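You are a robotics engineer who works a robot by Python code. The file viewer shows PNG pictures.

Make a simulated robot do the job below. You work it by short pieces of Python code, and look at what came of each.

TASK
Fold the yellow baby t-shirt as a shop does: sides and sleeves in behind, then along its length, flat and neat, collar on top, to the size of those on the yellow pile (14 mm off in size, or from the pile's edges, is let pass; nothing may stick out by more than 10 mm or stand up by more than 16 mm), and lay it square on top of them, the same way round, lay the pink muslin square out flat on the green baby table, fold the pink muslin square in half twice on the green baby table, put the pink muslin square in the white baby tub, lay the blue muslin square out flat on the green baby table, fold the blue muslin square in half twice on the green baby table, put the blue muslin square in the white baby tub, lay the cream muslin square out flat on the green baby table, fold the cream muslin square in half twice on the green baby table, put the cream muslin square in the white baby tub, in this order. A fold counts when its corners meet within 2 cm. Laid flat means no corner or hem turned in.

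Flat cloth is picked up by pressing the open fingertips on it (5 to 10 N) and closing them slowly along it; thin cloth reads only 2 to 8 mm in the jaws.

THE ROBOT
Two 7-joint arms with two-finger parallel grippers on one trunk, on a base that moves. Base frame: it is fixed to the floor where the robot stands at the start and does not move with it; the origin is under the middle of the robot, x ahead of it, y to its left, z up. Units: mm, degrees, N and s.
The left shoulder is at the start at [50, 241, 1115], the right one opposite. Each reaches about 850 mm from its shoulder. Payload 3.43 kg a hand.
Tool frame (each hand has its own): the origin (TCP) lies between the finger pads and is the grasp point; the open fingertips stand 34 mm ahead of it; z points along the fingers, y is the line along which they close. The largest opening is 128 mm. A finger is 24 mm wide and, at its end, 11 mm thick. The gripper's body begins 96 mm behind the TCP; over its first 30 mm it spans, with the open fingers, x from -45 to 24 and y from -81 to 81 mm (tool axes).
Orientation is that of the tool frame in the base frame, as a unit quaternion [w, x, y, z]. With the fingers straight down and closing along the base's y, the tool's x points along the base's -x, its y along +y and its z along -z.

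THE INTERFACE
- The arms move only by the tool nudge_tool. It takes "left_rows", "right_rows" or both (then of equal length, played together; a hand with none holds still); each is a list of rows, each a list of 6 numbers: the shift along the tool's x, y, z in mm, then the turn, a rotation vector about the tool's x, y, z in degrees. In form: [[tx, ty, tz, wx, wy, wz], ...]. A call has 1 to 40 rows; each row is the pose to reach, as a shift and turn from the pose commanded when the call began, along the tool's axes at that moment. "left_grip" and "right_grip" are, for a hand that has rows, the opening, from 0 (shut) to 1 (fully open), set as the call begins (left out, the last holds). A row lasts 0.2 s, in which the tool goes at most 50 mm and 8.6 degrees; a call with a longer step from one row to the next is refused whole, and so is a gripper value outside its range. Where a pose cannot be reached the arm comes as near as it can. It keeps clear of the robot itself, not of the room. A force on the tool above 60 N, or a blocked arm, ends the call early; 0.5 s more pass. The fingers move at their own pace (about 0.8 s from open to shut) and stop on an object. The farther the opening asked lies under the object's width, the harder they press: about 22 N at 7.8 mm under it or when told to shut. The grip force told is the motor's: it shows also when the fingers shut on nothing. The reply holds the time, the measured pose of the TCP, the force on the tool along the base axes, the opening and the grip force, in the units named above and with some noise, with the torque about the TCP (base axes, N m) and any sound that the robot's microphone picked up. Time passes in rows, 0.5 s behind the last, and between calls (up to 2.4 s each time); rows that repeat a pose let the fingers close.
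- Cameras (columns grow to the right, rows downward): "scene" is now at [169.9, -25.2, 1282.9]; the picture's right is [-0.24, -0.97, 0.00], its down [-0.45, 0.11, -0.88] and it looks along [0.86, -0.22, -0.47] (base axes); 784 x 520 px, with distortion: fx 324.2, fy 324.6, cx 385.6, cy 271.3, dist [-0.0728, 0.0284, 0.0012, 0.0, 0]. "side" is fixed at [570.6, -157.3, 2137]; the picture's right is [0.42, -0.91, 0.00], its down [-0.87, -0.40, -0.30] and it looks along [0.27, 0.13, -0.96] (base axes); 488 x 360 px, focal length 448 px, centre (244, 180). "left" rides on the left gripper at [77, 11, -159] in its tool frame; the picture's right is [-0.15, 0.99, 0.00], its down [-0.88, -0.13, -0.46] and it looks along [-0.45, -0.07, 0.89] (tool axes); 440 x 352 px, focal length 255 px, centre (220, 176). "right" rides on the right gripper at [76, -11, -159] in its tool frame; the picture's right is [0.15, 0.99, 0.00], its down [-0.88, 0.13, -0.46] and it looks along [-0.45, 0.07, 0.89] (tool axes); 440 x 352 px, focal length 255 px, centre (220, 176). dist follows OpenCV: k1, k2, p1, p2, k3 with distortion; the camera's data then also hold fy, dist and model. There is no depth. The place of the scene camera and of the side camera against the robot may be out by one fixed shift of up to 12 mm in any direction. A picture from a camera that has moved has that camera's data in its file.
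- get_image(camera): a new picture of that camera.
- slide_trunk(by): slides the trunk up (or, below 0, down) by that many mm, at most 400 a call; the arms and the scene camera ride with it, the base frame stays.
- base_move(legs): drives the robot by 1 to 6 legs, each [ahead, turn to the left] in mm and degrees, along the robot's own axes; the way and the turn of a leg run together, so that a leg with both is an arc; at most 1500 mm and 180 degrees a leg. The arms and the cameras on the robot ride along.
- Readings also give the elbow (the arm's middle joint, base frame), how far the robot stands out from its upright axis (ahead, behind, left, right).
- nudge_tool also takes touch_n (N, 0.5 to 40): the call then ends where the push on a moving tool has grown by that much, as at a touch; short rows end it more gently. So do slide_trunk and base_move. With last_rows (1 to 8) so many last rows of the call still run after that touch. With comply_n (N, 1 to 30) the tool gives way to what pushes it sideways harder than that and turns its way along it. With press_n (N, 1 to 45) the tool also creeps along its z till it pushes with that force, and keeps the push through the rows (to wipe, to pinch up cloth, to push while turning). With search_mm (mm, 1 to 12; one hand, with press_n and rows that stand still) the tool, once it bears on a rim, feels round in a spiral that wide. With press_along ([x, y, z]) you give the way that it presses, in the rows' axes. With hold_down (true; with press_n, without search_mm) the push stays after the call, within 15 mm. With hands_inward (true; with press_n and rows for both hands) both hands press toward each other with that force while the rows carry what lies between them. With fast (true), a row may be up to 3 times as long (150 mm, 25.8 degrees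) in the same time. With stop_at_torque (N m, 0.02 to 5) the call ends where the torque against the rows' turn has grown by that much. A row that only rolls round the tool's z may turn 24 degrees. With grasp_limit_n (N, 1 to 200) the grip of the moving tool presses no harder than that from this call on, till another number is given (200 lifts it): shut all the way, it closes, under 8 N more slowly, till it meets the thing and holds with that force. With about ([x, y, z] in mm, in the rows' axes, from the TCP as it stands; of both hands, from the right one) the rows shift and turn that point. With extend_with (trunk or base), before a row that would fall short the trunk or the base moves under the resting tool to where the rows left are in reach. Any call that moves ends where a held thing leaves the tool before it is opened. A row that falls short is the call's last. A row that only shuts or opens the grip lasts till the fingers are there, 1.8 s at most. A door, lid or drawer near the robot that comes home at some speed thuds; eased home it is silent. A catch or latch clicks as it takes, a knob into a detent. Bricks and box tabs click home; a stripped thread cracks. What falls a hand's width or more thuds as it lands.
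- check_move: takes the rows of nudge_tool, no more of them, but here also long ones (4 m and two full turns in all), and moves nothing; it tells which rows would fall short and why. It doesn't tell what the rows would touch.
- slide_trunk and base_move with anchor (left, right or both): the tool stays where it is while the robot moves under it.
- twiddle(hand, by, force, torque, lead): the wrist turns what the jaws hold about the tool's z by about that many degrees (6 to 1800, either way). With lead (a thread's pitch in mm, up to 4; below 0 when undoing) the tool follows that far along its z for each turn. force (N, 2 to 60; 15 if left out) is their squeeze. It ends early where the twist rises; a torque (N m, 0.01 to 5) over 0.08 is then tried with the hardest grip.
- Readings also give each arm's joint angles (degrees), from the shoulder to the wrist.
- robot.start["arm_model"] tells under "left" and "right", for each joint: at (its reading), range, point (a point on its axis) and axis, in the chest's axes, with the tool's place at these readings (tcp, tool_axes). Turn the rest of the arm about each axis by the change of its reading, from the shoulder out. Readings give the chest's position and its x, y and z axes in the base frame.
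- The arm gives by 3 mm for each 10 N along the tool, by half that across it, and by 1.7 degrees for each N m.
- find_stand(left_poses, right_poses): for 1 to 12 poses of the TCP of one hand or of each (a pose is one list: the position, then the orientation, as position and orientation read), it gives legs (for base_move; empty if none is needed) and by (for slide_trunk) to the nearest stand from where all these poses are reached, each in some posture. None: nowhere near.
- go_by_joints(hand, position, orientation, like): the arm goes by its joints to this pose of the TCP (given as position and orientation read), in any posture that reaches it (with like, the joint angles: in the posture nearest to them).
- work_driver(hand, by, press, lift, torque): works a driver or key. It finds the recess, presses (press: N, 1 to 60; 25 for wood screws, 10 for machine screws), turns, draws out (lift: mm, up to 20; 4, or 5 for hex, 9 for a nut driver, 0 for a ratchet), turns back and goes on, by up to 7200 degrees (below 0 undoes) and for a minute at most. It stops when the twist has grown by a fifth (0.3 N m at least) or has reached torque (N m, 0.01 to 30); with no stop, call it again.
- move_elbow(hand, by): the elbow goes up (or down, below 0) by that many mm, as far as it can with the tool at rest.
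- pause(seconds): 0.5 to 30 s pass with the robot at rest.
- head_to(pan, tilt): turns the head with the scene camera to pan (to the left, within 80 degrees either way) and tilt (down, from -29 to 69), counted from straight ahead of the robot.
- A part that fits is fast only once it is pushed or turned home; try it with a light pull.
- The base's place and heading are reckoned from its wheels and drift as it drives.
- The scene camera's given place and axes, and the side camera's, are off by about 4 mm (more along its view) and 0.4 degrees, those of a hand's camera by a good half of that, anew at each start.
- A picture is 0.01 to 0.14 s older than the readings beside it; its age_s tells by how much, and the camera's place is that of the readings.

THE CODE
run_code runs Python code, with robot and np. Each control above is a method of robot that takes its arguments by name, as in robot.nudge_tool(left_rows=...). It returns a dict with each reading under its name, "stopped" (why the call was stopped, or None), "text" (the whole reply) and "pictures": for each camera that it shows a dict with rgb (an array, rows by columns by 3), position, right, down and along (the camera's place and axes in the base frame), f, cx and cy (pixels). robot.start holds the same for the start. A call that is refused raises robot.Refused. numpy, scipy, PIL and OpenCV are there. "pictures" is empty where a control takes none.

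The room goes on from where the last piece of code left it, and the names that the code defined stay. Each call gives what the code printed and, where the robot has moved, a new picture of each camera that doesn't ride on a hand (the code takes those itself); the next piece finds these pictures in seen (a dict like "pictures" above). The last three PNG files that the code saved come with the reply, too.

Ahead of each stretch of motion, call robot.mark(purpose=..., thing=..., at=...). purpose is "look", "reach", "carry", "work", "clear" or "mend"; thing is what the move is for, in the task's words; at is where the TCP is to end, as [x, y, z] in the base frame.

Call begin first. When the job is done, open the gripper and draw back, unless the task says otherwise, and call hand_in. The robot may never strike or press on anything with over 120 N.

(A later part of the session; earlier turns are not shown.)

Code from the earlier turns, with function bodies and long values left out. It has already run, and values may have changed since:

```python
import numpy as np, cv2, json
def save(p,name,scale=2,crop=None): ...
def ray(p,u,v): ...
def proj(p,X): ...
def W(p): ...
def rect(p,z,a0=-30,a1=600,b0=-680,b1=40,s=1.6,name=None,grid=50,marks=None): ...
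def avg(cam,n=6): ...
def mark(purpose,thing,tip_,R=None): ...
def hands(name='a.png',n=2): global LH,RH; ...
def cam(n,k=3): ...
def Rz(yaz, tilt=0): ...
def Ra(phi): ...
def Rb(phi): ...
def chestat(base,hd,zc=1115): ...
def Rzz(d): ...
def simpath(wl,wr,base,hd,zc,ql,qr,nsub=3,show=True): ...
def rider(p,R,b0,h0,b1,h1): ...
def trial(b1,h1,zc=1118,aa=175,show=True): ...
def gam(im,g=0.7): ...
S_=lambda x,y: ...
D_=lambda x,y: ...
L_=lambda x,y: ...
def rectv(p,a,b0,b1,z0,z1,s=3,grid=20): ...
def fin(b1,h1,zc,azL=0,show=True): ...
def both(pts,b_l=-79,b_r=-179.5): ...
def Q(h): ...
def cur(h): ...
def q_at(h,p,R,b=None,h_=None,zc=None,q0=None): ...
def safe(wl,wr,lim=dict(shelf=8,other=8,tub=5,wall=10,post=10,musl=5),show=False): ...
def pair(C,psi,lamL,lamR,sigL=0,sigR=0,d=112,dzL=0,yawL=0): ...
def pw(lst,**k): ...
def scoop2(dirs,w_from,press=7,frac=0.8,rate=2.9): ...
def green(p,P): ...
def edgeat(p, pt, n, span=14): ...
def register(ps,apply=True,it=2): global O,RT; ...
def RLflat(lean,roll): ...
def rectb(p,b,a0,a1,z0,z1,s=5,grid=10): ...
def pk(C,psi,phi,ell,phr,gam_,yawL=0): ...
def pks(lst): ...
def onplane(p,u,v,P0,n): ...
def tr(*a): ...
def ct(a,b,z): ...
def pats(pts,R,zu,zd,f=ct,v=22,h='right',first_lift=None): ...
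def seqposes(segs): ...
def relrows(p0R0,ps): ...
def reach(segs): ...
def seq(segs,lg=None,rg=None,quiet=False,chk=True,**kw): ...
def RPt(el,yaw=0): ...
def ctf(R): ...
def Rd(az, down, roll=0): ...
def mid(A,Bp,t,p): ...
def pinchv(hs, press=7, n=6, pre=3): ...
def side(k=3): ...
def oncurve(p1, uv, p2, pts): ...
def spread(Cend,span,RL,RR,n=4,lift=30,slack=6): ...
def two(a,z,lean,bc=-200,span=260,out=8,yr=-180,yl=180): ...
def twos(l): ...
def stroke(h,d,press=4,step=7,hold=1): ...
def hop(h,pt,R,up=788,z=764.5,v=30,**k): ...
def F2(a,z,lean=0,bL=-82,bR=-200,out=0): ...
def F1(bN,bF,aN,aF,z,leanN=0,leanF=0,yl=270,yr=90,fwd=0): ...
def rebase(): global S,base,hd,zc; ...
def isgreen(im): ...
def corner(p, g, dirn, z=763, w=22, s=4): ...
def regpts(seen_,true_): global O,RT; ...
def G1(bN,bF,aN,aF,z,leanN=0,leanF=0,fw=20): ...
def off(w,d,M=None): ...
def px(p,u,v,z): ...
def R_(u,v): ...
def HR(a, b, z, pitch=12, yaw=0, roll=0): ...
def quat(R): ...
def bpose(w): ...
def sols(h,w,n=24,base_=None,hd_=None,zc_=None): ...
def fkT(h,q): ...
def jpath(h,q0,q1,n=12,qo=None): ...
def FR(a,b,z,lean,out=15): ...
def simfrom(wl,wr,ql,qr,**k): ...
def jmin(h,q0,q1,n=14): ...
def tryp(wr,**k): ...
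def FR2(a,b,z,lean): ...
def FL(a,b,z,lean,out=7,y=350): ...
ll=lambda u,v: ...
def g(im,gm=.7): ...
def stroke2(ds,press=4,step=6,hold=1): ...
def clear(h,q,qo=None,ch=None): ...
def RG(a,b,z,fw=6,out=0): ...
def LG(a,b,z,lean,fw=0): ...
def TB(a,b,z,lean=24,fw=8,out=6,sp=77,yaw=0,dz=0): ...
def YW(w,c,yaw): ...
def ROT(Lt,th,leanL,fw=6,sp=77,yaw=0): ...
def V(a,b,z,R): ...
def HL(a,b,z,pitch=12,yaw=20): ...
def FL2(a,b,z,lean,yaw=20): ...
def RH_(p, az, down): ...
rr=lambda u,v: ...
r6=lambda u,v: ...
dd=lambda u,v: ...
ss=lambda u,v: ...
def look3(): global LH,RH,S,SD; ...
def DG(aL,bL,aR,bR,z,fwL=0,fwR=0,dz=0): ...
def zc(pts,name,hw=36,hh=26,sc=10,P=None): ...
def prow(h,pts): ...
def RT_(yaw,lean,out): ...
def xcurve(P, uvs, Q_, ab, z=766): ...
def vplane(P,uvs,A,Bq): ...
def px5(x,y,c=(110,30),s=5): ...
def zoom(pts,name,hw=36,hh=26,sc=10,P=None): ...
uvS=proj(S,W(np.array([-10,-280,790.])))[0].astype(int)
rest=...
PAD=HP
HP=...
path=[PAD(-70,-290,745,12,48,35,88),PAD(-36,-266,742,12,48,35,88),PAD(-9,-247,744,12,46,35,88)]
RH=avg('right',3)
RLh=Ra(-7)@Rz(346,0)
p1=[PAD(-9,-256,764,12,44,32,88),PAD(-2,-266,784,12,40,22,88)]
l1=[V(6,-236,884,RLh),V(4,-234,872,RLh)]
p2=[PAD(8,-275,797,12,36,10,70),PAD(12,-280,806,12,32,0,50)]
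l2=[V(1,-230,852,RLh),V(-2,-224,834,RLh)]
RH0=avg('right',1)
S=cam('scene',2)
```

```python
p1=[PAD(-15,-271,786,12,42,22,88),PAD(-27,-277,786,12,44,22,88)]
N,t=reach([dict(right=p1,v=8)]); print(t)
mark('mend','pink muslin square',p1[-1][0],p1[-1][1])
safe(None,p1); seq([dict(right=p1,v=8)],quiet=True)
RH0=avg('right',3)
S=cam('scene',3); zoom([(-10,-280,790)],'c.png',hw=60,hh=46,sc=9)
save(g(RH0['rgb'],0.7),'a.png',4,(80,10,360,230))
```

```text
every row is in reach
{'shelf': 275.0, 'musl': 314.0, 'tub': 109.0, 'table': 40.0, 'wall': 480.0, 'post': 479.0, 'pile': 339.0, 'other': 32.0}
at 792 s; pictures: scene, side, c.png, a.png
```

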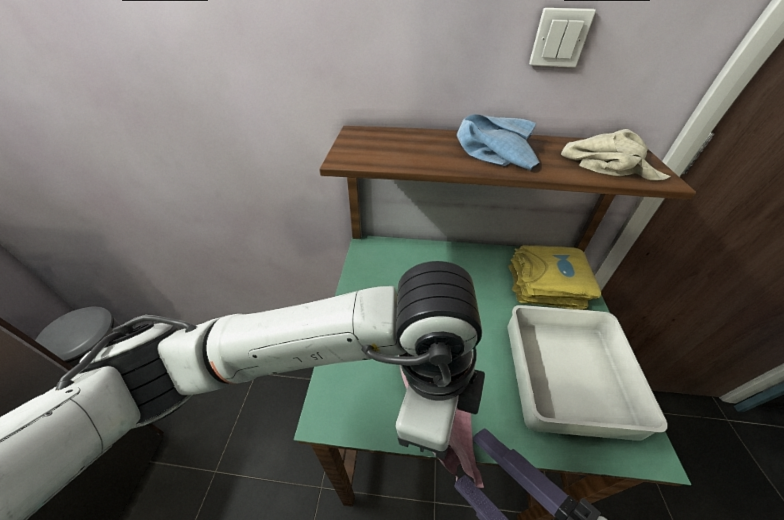

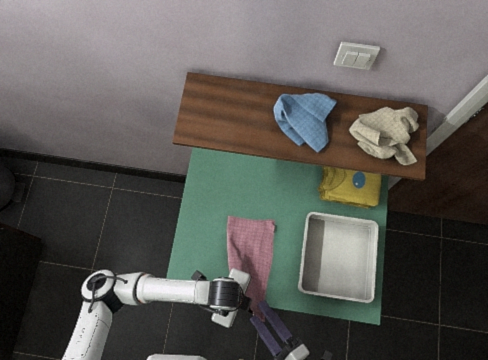

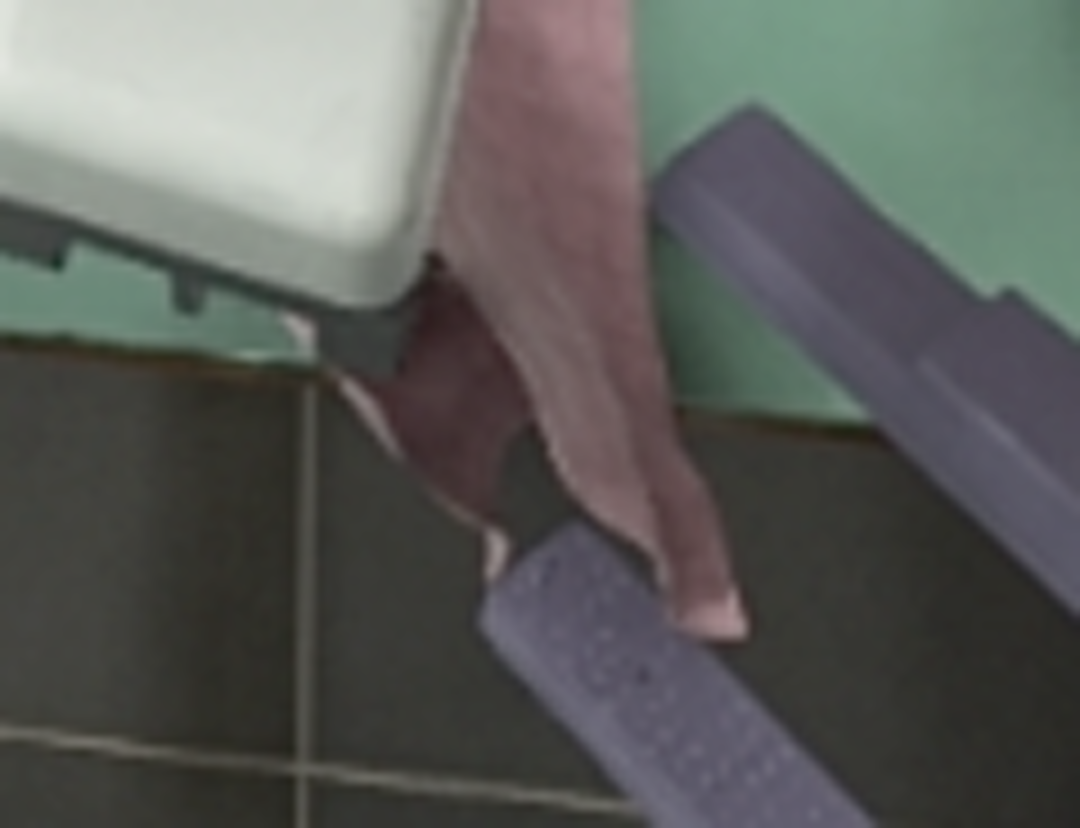

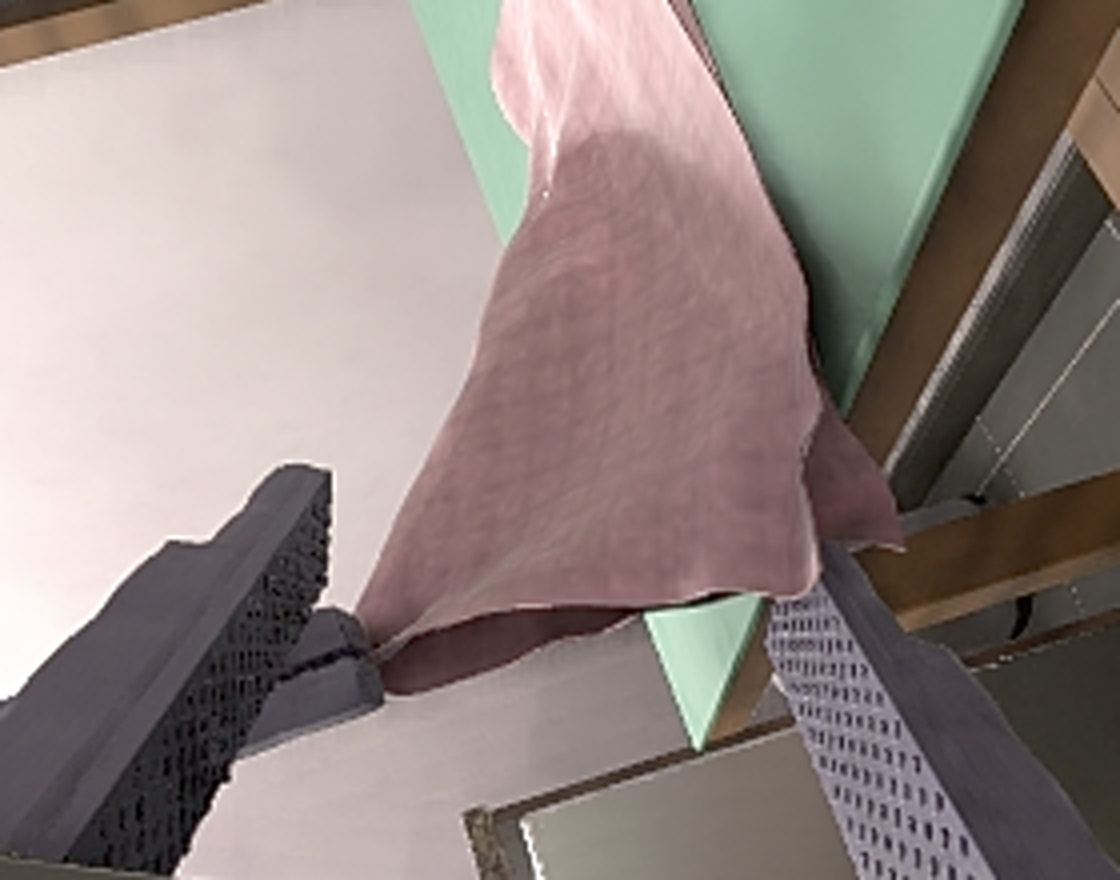

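```python
l1=[V(3,-235,880,RLh),V(2,-237,886,RLh),V(1,-238,887,RLh),V(1,-238,887,RLh)]
p1=[PAD(-46,-288,772,12,47,28,88),PAD(-48,-284,744,12,50,35,88),PAD(-28,-264,741,12,52,35,88),PAD(-10,-244,742,12,52,35,88)]
N,t=reach([dict(left=l1,right=p1,v=14)]); print(t)
mark('reach','pink muslin square',p1[-1][0],p1[-1][1])
safe(l1,p1); seq([dict(left=l1,right=p1,v=15)],quiet=True)
RH=avg('right',3)
S=cam('scene',3); zoom([(-10,-280,790)],'c.png',hw=60,hh=46,sc=9)
save(g(RH['rgb'],0.7),'a.png',4,(80,10,360,230))
```

```text
every row is in reach
{'shelf': 275.0, 'musl': 314.0, 'tub': 68.0, 'table': 0.0, 'wall': 480.0, 'post': 479.0, 'pile': 346.0, 'other': 45.0}
at 795 s; pictures: scene, side, c.png, a.png
```

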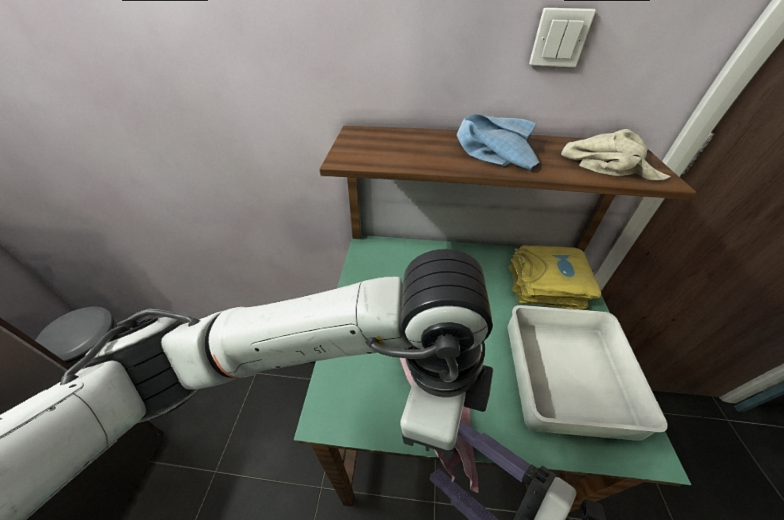

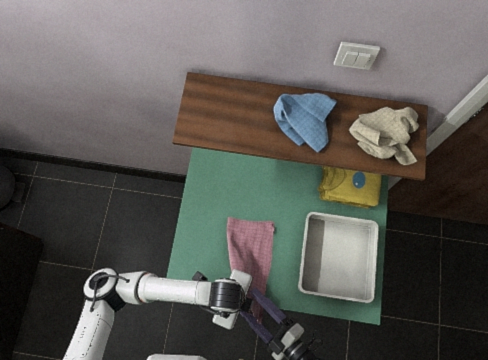

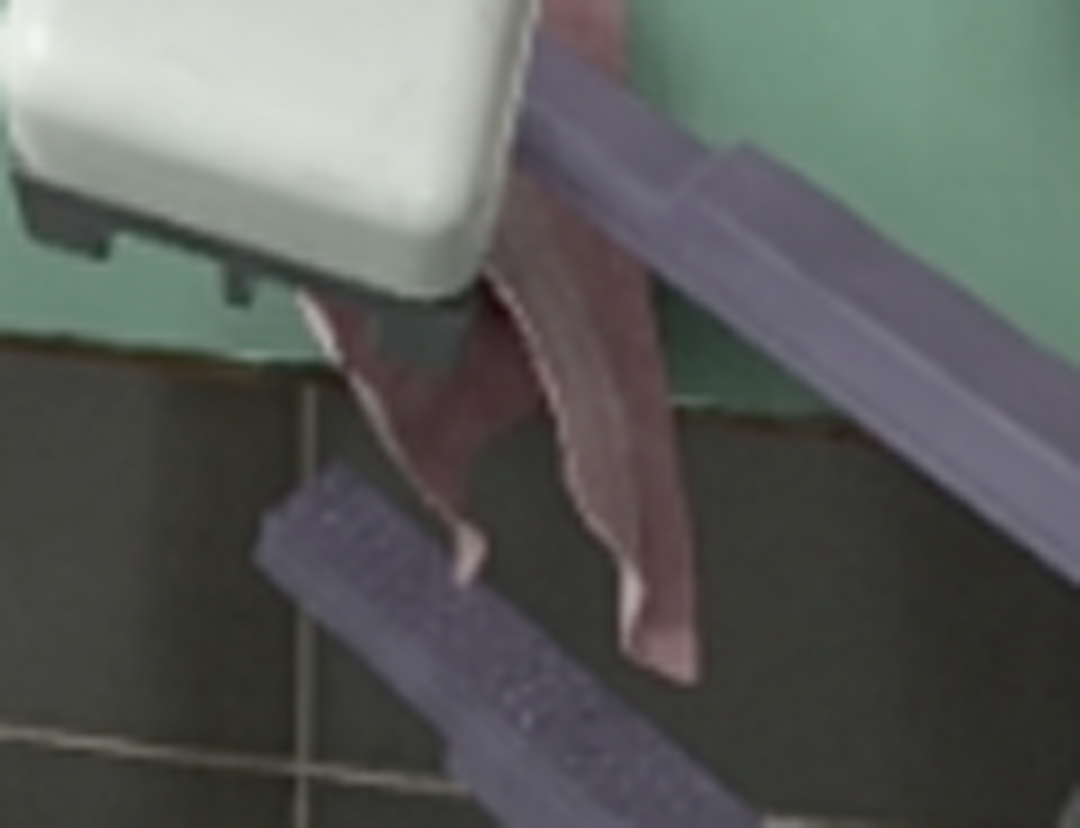

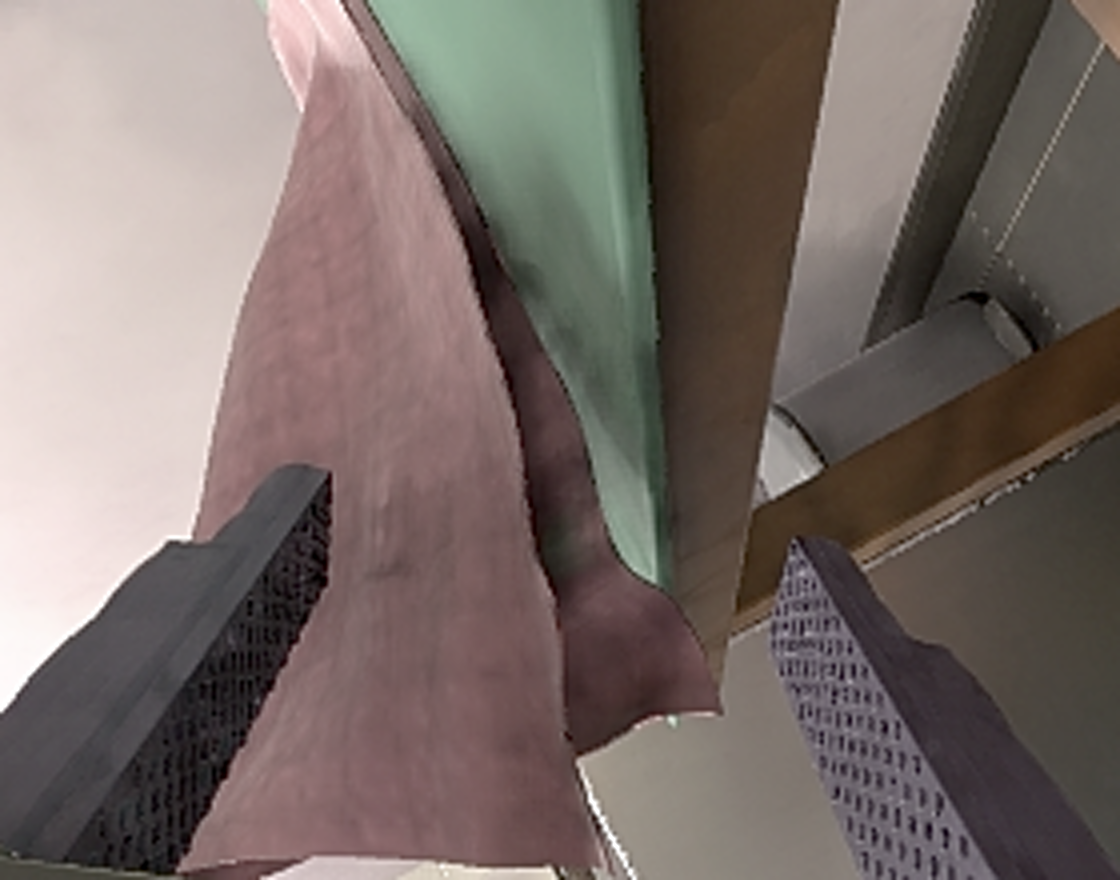

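```python
uvS=proj(S,W(np.array([-10,-280,790.])))[0].astype(int)
Bc=tr(ray(RH,80+720/4,10+714/4),ray(S,uvS[0]-60+462/9,uvS[1]-46+585/9)); Tc=tr(ray(RH,80+597/4,10+866/4),ray(S,uvS[0]-60+697/9,uvS[1]-46+683/9)); print(Bc,Tc)
p,R=cur('right'); pad=p+44*R[:,1]; print(pad,(Bc[0]-pad)@R,(Tc[0]-pad)@R)
def padat(pt,pitch,yaw,roll,op,depth=28,x=2):
    R=HR(0,0,0,pitch,yaw,roll)[1]; return PAD(*(np.array(pt)+depth*R[:,2]-x*R[:,0]),pitch,yaw,roll,op)
B_,T_=Bc[0],Tc[0]
p1=[padat(B_+[1,2,-4],12,52,33,88),padat(B_*.5+T_*.5+[0,1,1],12,52,28,88),padat(T_+[1,2,-3],12,52,24,88)]
print([x[0].round() for x in p1]); N,t=reach([dict(right=p1,v=8)]); print(t)
mark('reach','pink muslin square',p1[-1][0],p1[-1][1])
safe(None,p1); seq([dict(right=p1,v=8)],quiet=True)
RH=avg('right',3)
S=cam('scene',3); zoom([(-10,-280,790)],'c.png',hw=60,hh=46,sc=9)
save(g(RH['rgb'],0.7),'a.png',4,(80,10,360,230))
```

```text
(array([ -29.8, -269.3,  766.8]), array([1.7, 1.7])) (array([ -45.5, -301.9,  796. ]), array([2.9, 2.9]))
[  -9.8 -243.7  741.9] [-10.2 -14.4 -37. ] [-16.1 -36.2 -77.7]
[array([  10., -253.,  794.]), array([  -1., -268.,  815.]), array([ -10., -281.,  827.])]
every row is in reach
{'shelf': 278.0, 'musl': 316.0, 'tub': 67.0, 'table': 0.0, 'wall': 482.0, 'post': 480.0, 'pile': 346.0, 'other': 50.0}
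at 797 s; pictures: scene, side, c.png, a.png
```

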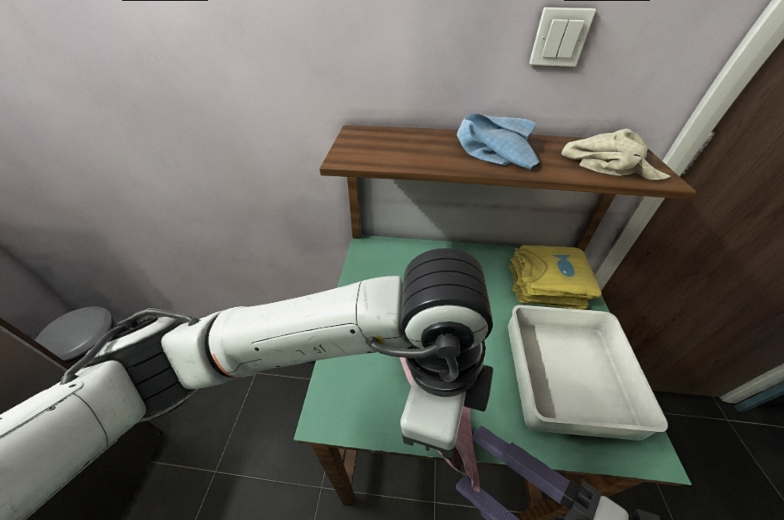

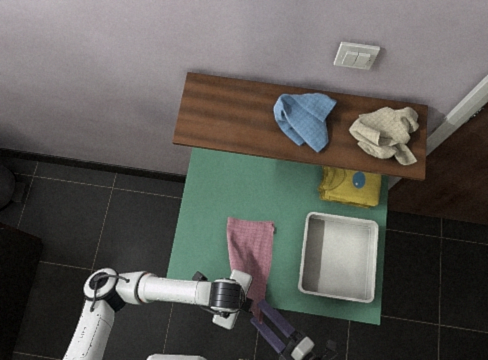

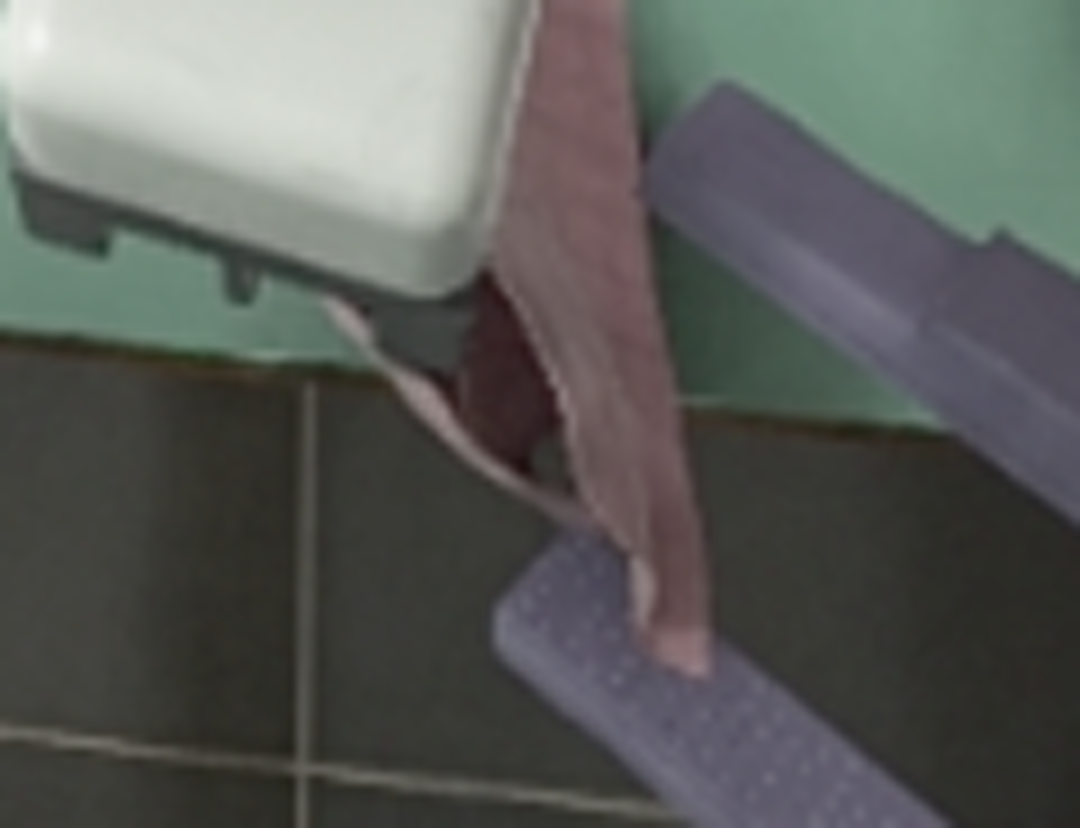

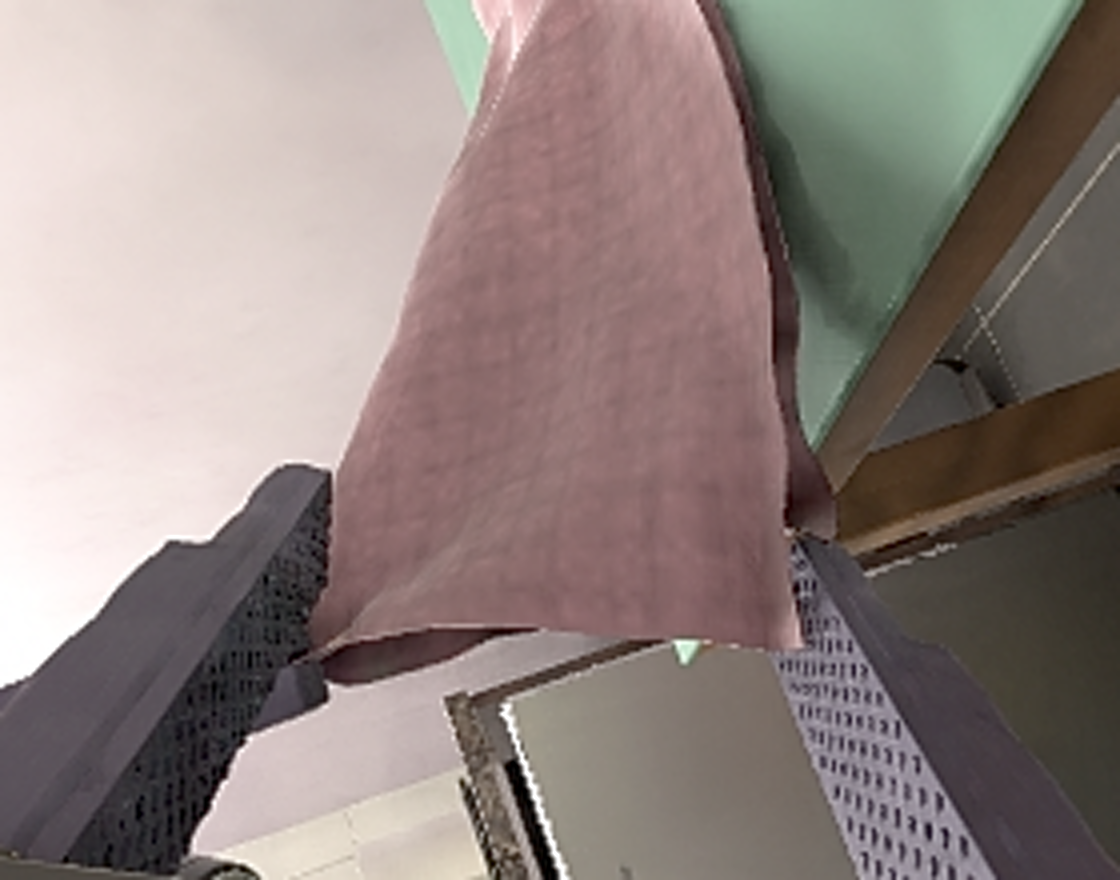

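```python
p1=[padat([-42,-296,772],12,52,30,88),padat([-38,-284,752],12,52,35,88),padat([-30,-270,752],12,52,35,88,depth=30),padat([-29,-271,764],12,52,35,88,depth=30),padat([-28,-280,775],12,52,35,88,depth=30)]
print([(x[0]+44*x[1][:,1]).round() for x in p1]); N,t=reach([dict(right=p1,v=10)]); print(t)
mark('reach','pink muslin square',p1[-1][0],p1[-1][1])
safe(None,p1); seq([dict(right=p1,v=11)],quiet=True)
RH=avg('right',3)
S=cam('scene',3); zoom([(-10,-280,790)],'c.png',hw=60,hh=46,sc=9)
save(g(RH['rgb'],0.7),'a.png',4,(80,10,360,230))
```

```text
[array([ -26., -273.,  767.]), array([ -22., -261.,  747.]), array([ -13., -246.,  747.]), array([ -12., -247.,  759.]), array([ -11., -256.,  770.])]
every row is in reach
{'shelf': 278.0, 'musl': 316.0, 'tub': 72.0, 'table': 0.0, 'wall': 483.0, 'post': 480.0, 'pile': 342.0, 'other': 50.0}
at 800 s; pictures: scene, side, c.png, a.png
```

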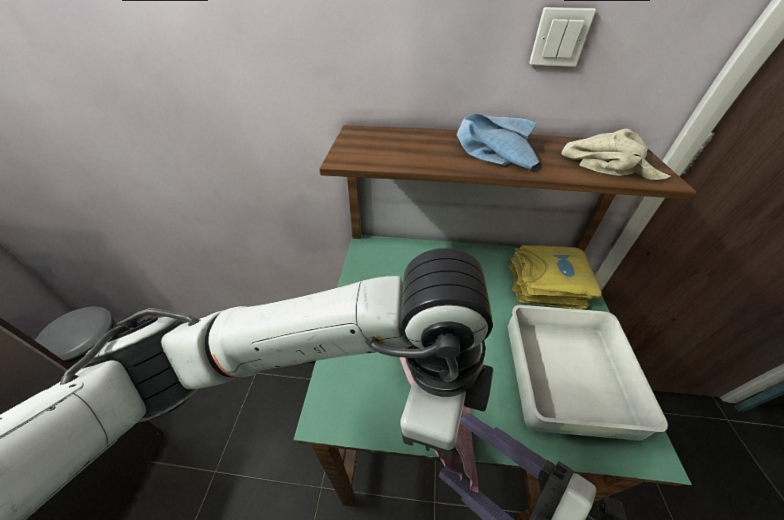

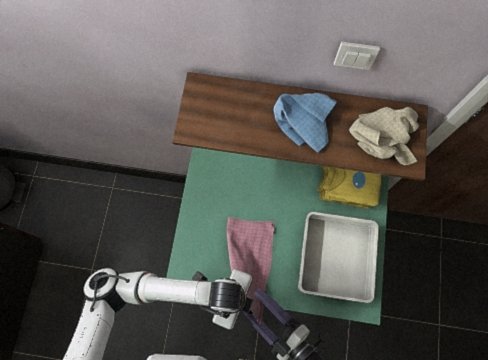

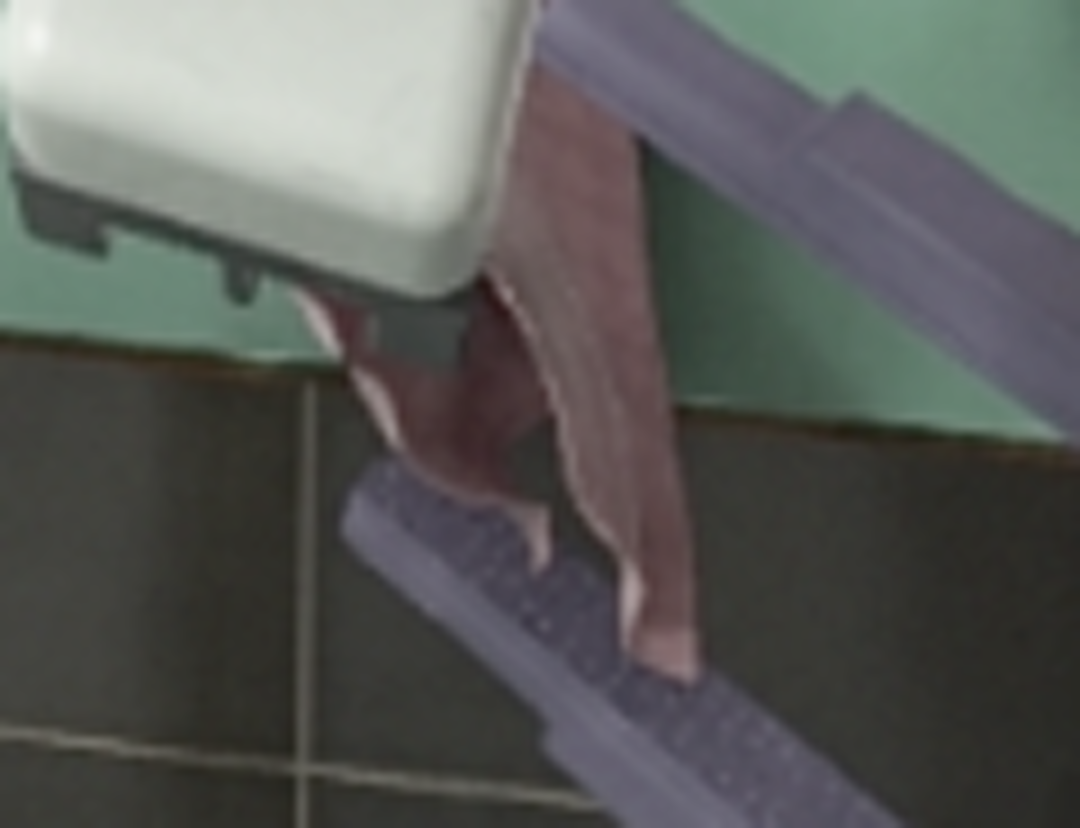

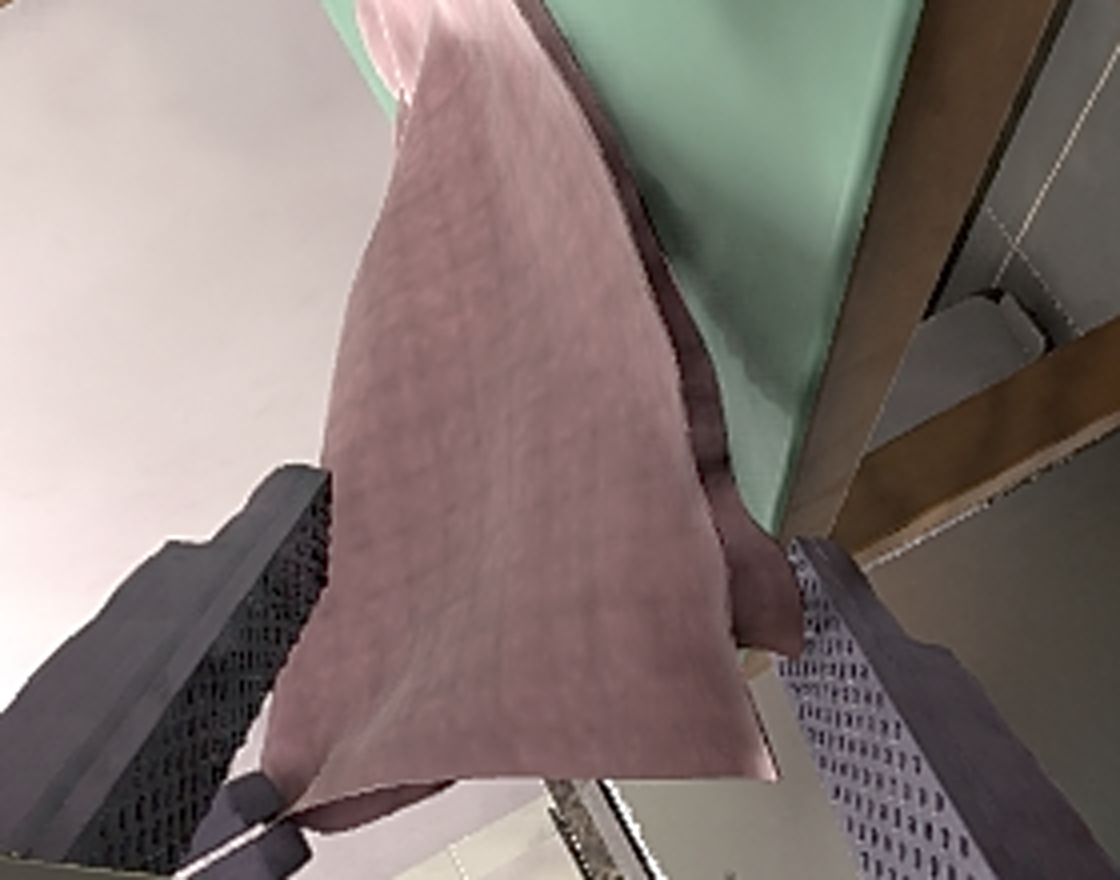

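```python
l1=[V(-10,-230,858,RLh),V(-22,-214,828,RLh)]
p1=[padat([-27,-288,778],12,50,26,88,depth=30),padat([-25,-296,780],12,47,15,88,depth=32)]
print([(x[0]+44*x[1][:,1]).round() for x in p1]); N,t=reach([dict(left=l1,right=p1,v=10)]); print(t)
mark('work','pink muslin square',l1[-1][0],l1[-1][1])
safe(l1,p1); seq([dict(left=l1,right=p1,v=11)],quiet=True)
RH=avg('right',3)
S=cam('scene',3); zoom([(-10,-280,790)],'c.png',hw=60,hh=46,sc=9)
save(g(RH['rgb'],0.7),'a.png',4,(80,10,360,230))
```

```text
[array([  -9., -264.,  773.]), array([  -5., -272.,  774.])]
every row is in reach
{'shelf': 278.0, 'musl': 316.0, 'tub': 75.0, 'table': 20.0, 'wall': 483.0, 'post': 480.0, 'pile': 342.0, 'other': 30.0}
at 802 s; pictures: scene, side, c.png, a.png
```

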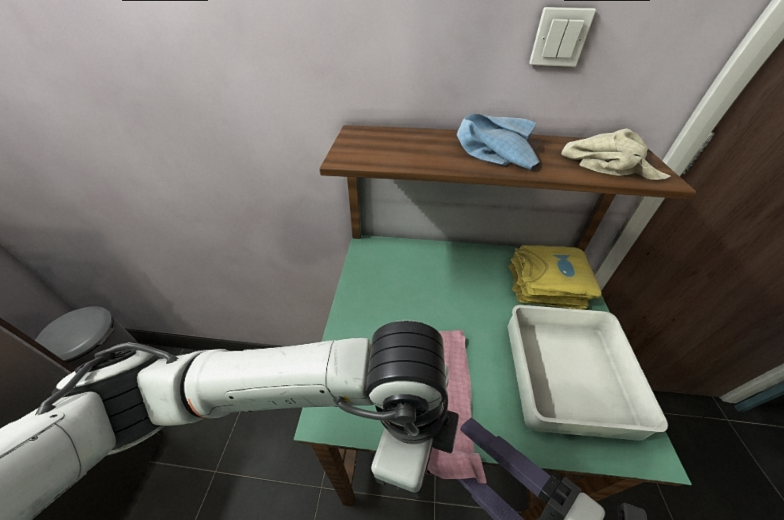

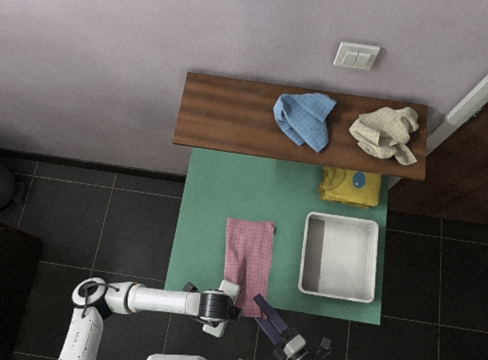

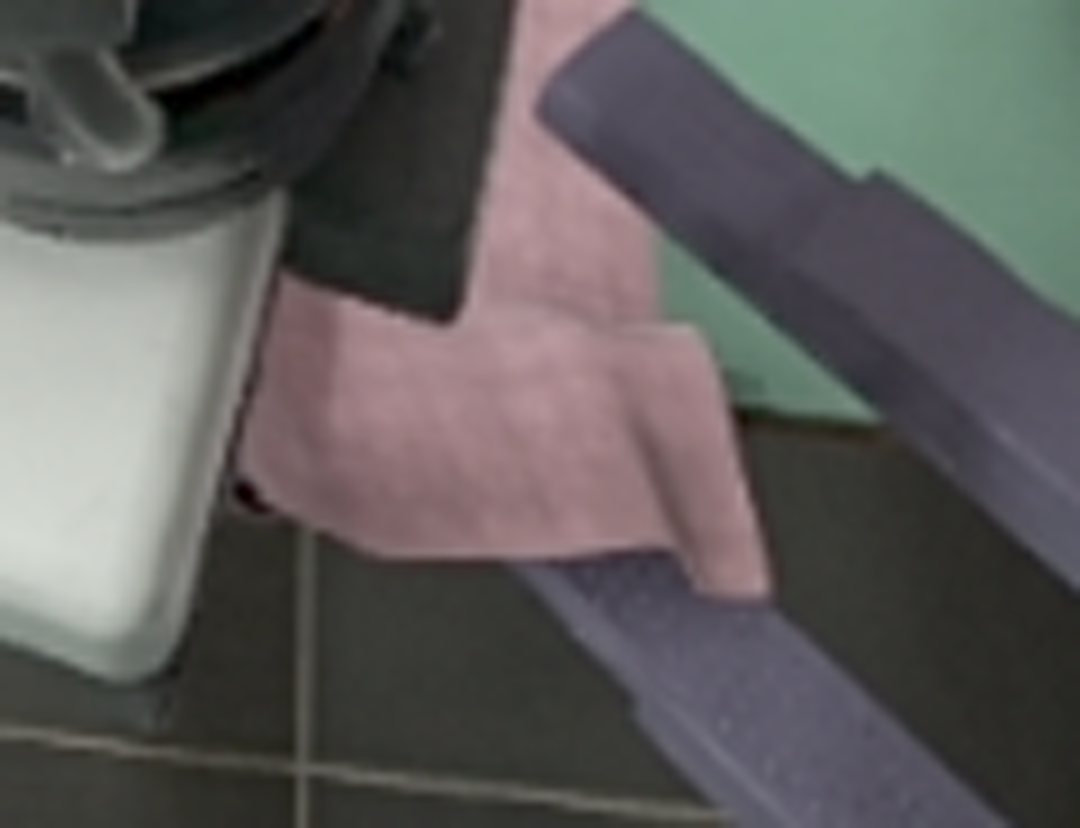

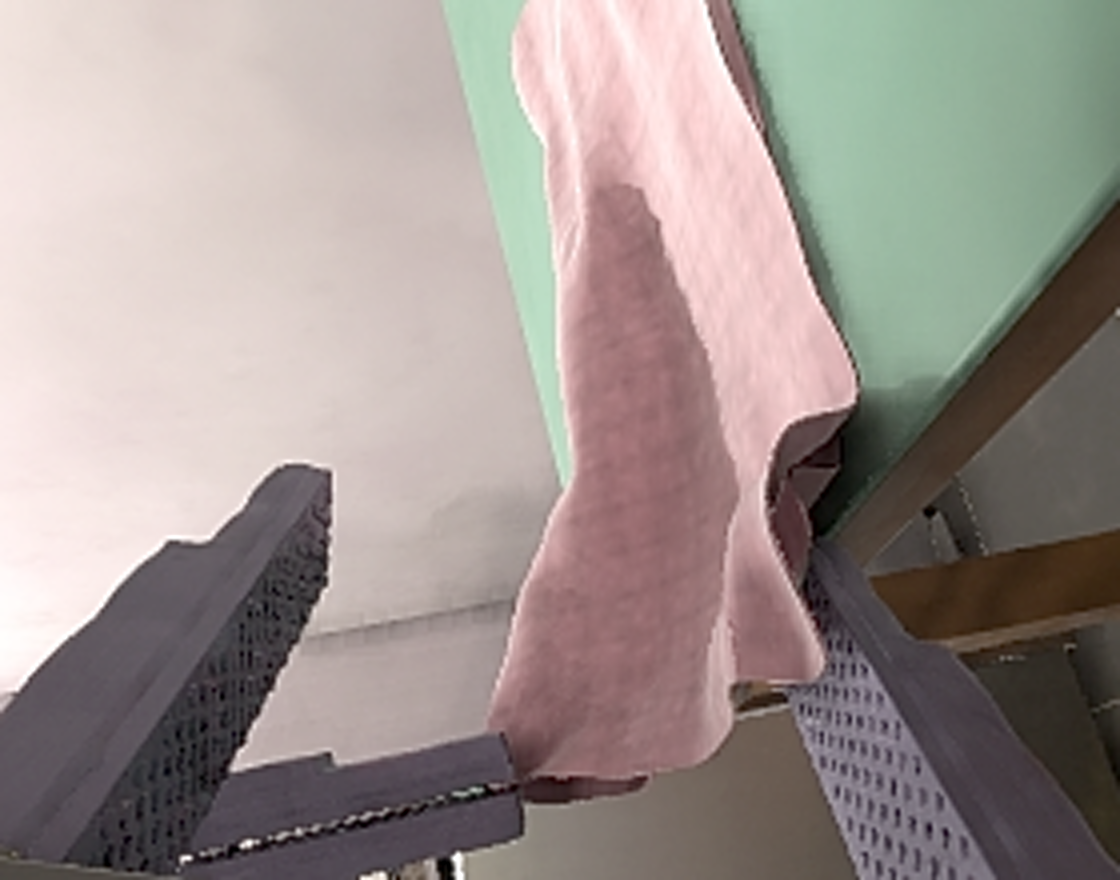

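```python
p,R=cur('right')
p1=[V(*(p+22*R[:,1]),R)]
mark('reach','pink muslin square',p1[-1][0],p1[-1][1])
seq([dict(right=p1,v=9,hold=2)],rg=0,grasp_limit_n=200)
RH=avg('right',3)
S=cam('scene',3); zoom([(-10,-280,800)],'c.png',hw=60,hh=46,sc=9)
save(g(RH['rgb'],0.7),'a.png',4,(80,10,360,230))
```

```text
t 803.6 rows 7
right tip [   2.6 -272.2  794.5] z [0.67, 0.72, -0.2] w 2.2 gf 22.4 F [ 1.  -2.1 -1.2] q [18.0, 62.0, -101.0, 114.0, -99.0, -50.0, 57.0] el [-164. -686. 1054.]
at 804 s; pictures: scene, side, c.png, a.png
```

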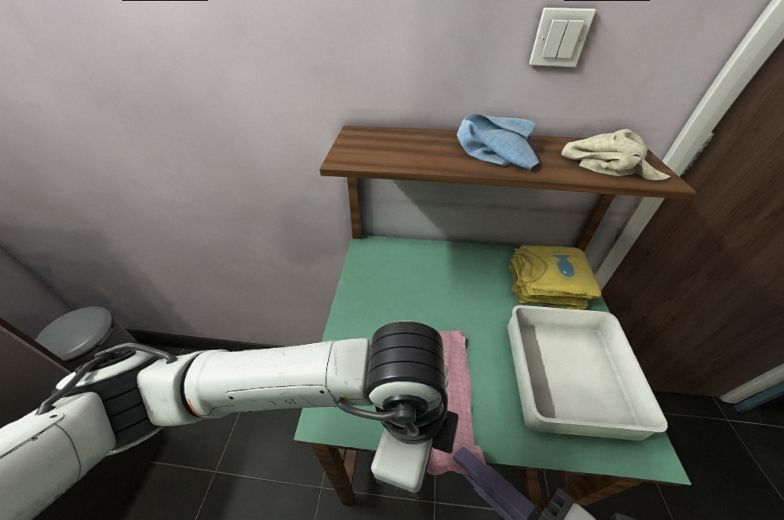

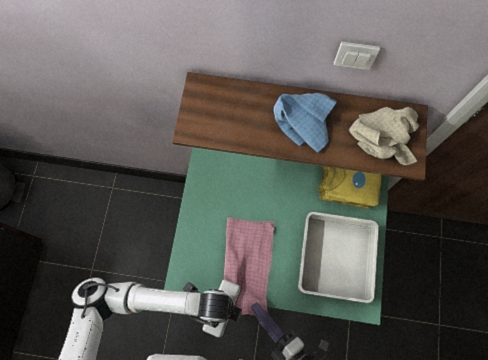

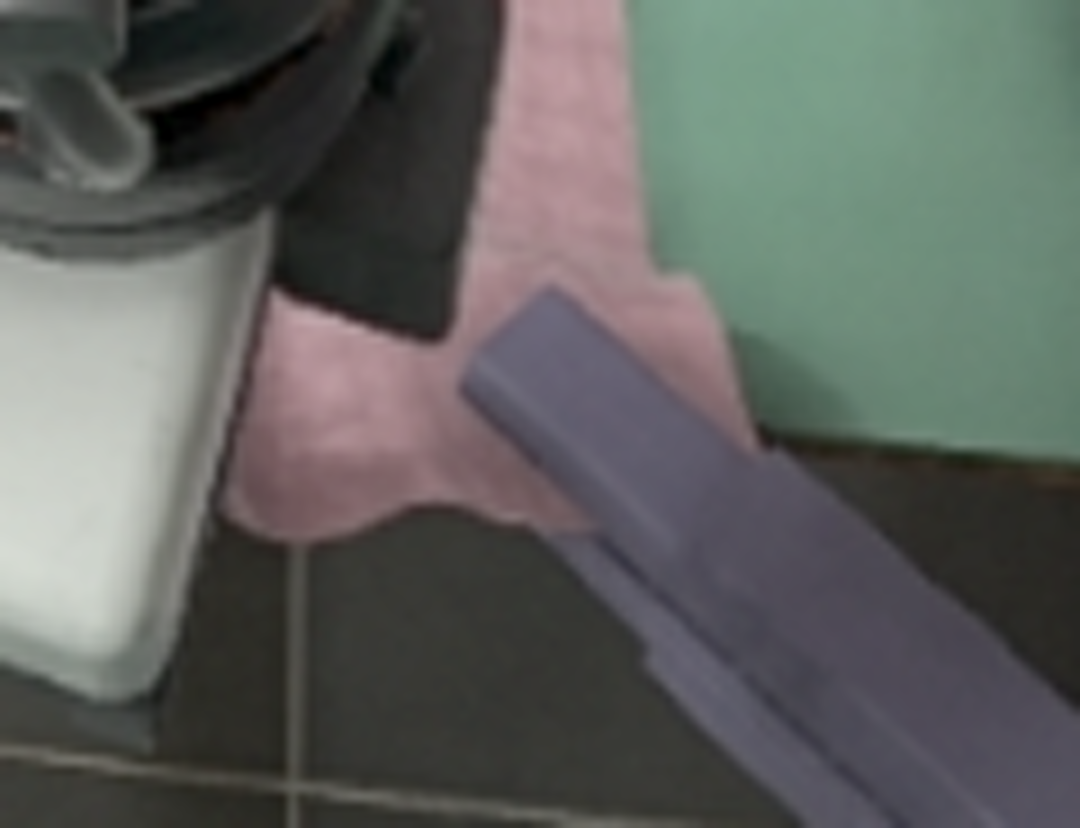

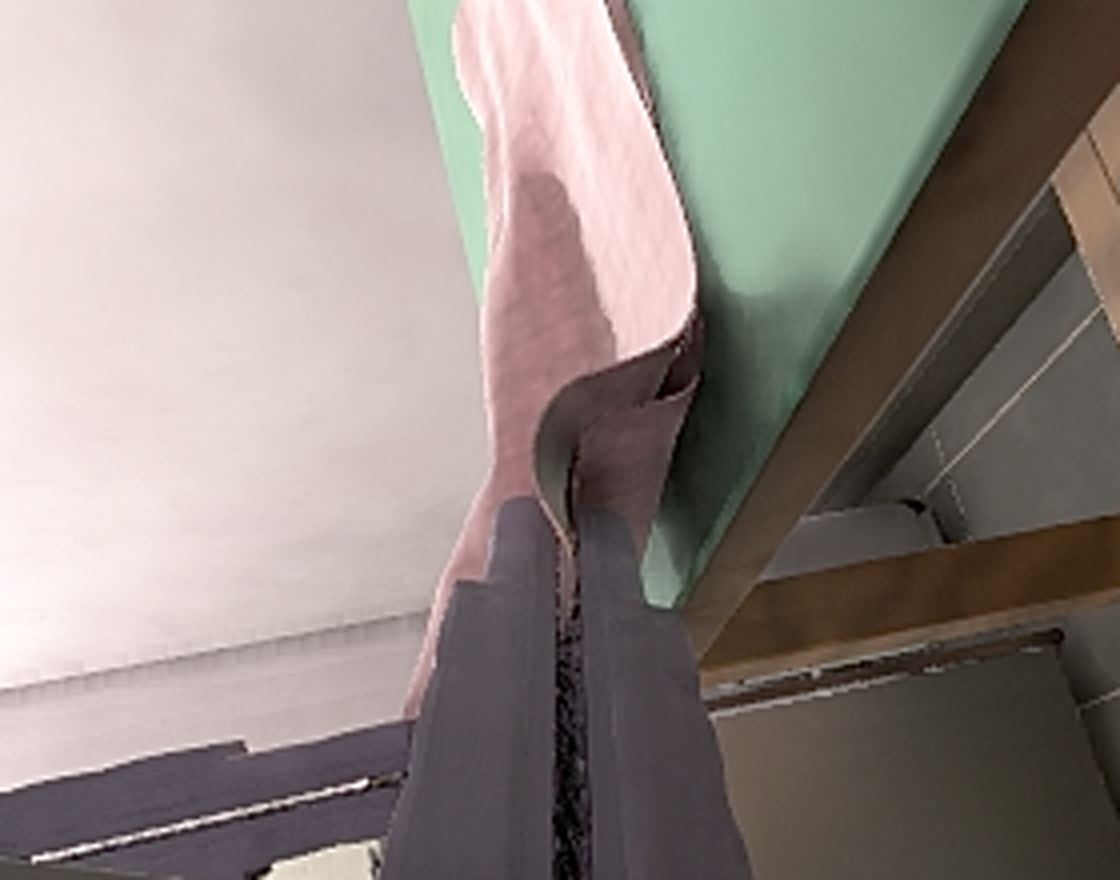

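```python
def FR3(a,b,z,lean,out): return (np.array([a,b,z],float),Rb(lean)@Ra(out)@Rz(-180,0))
wl=[FL(-6,-205,828,0,y=347),FL(50,-198,850,0),FL(115,-191,856,0,y=354)]
wr=[FR3(14,-286,812,66,45),FR3(54,-286,834,48,42),FR3(106,-282,839,31,40)]
wl2=[FL(180,-186,830,3,y=358),FL(220,-184,798,5,y=360)]
wr2=[FR3(166,-278,816,16,38),FR3(208,-276,792,7,37)]
print(reach([dict(left=wl+wl2,right=wr+wr2,v=20)]))
mark('work','pink muslin square',wr2[-1][0],wr2[-1][1])
safe(wl+wl2,wr+wr2); seq([dict(left=wl,right=wr,v=20)])
S=cam('scene',3); SD=side(3); hands('a.png',2)
zoom([(110,-240,810)],'c.png',hw=80,hh=60,sc=7)
rect(SD,766,a0=20,a1=300,b0=-360,b1=-130,s=3.5,grid=20,name='b.png')
```

```text
(16, 'every row is in reach')
{'shelf': 99.0, 'musl': 155.0, 'tub': 49.0, 'table': 11.0, 'wall': 279.0, 'post': 273.0, 'pile': 108.0, 'other': 37.0}
left off by 4.7
right off by 4.4
t 806.1 rows 10
left tip [ 114.4 -196.   857.4] z [-0.0, -0.14, -0.99] w 1.6 gf 21.9 F [-1.4 -8.5  2.1] q [60.0, 7.0, -69.0, 89.0, -118.0, 97.0, 150.0] el [ -20.  102. 1062.]
right tip [ 105.7 -277.8  841.5] z [0.39, 0.65, -0.65] w 2.2 gf 21.6 F [ 0.8  6.6 -2.6] q [73.0, 70.0, -116.0, 127.0, 19.0, -17.0, 3.0] el [ -94. -697. 1166.]
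at 806 s; pictures: scene, side, a.png, c.png, b.png
```

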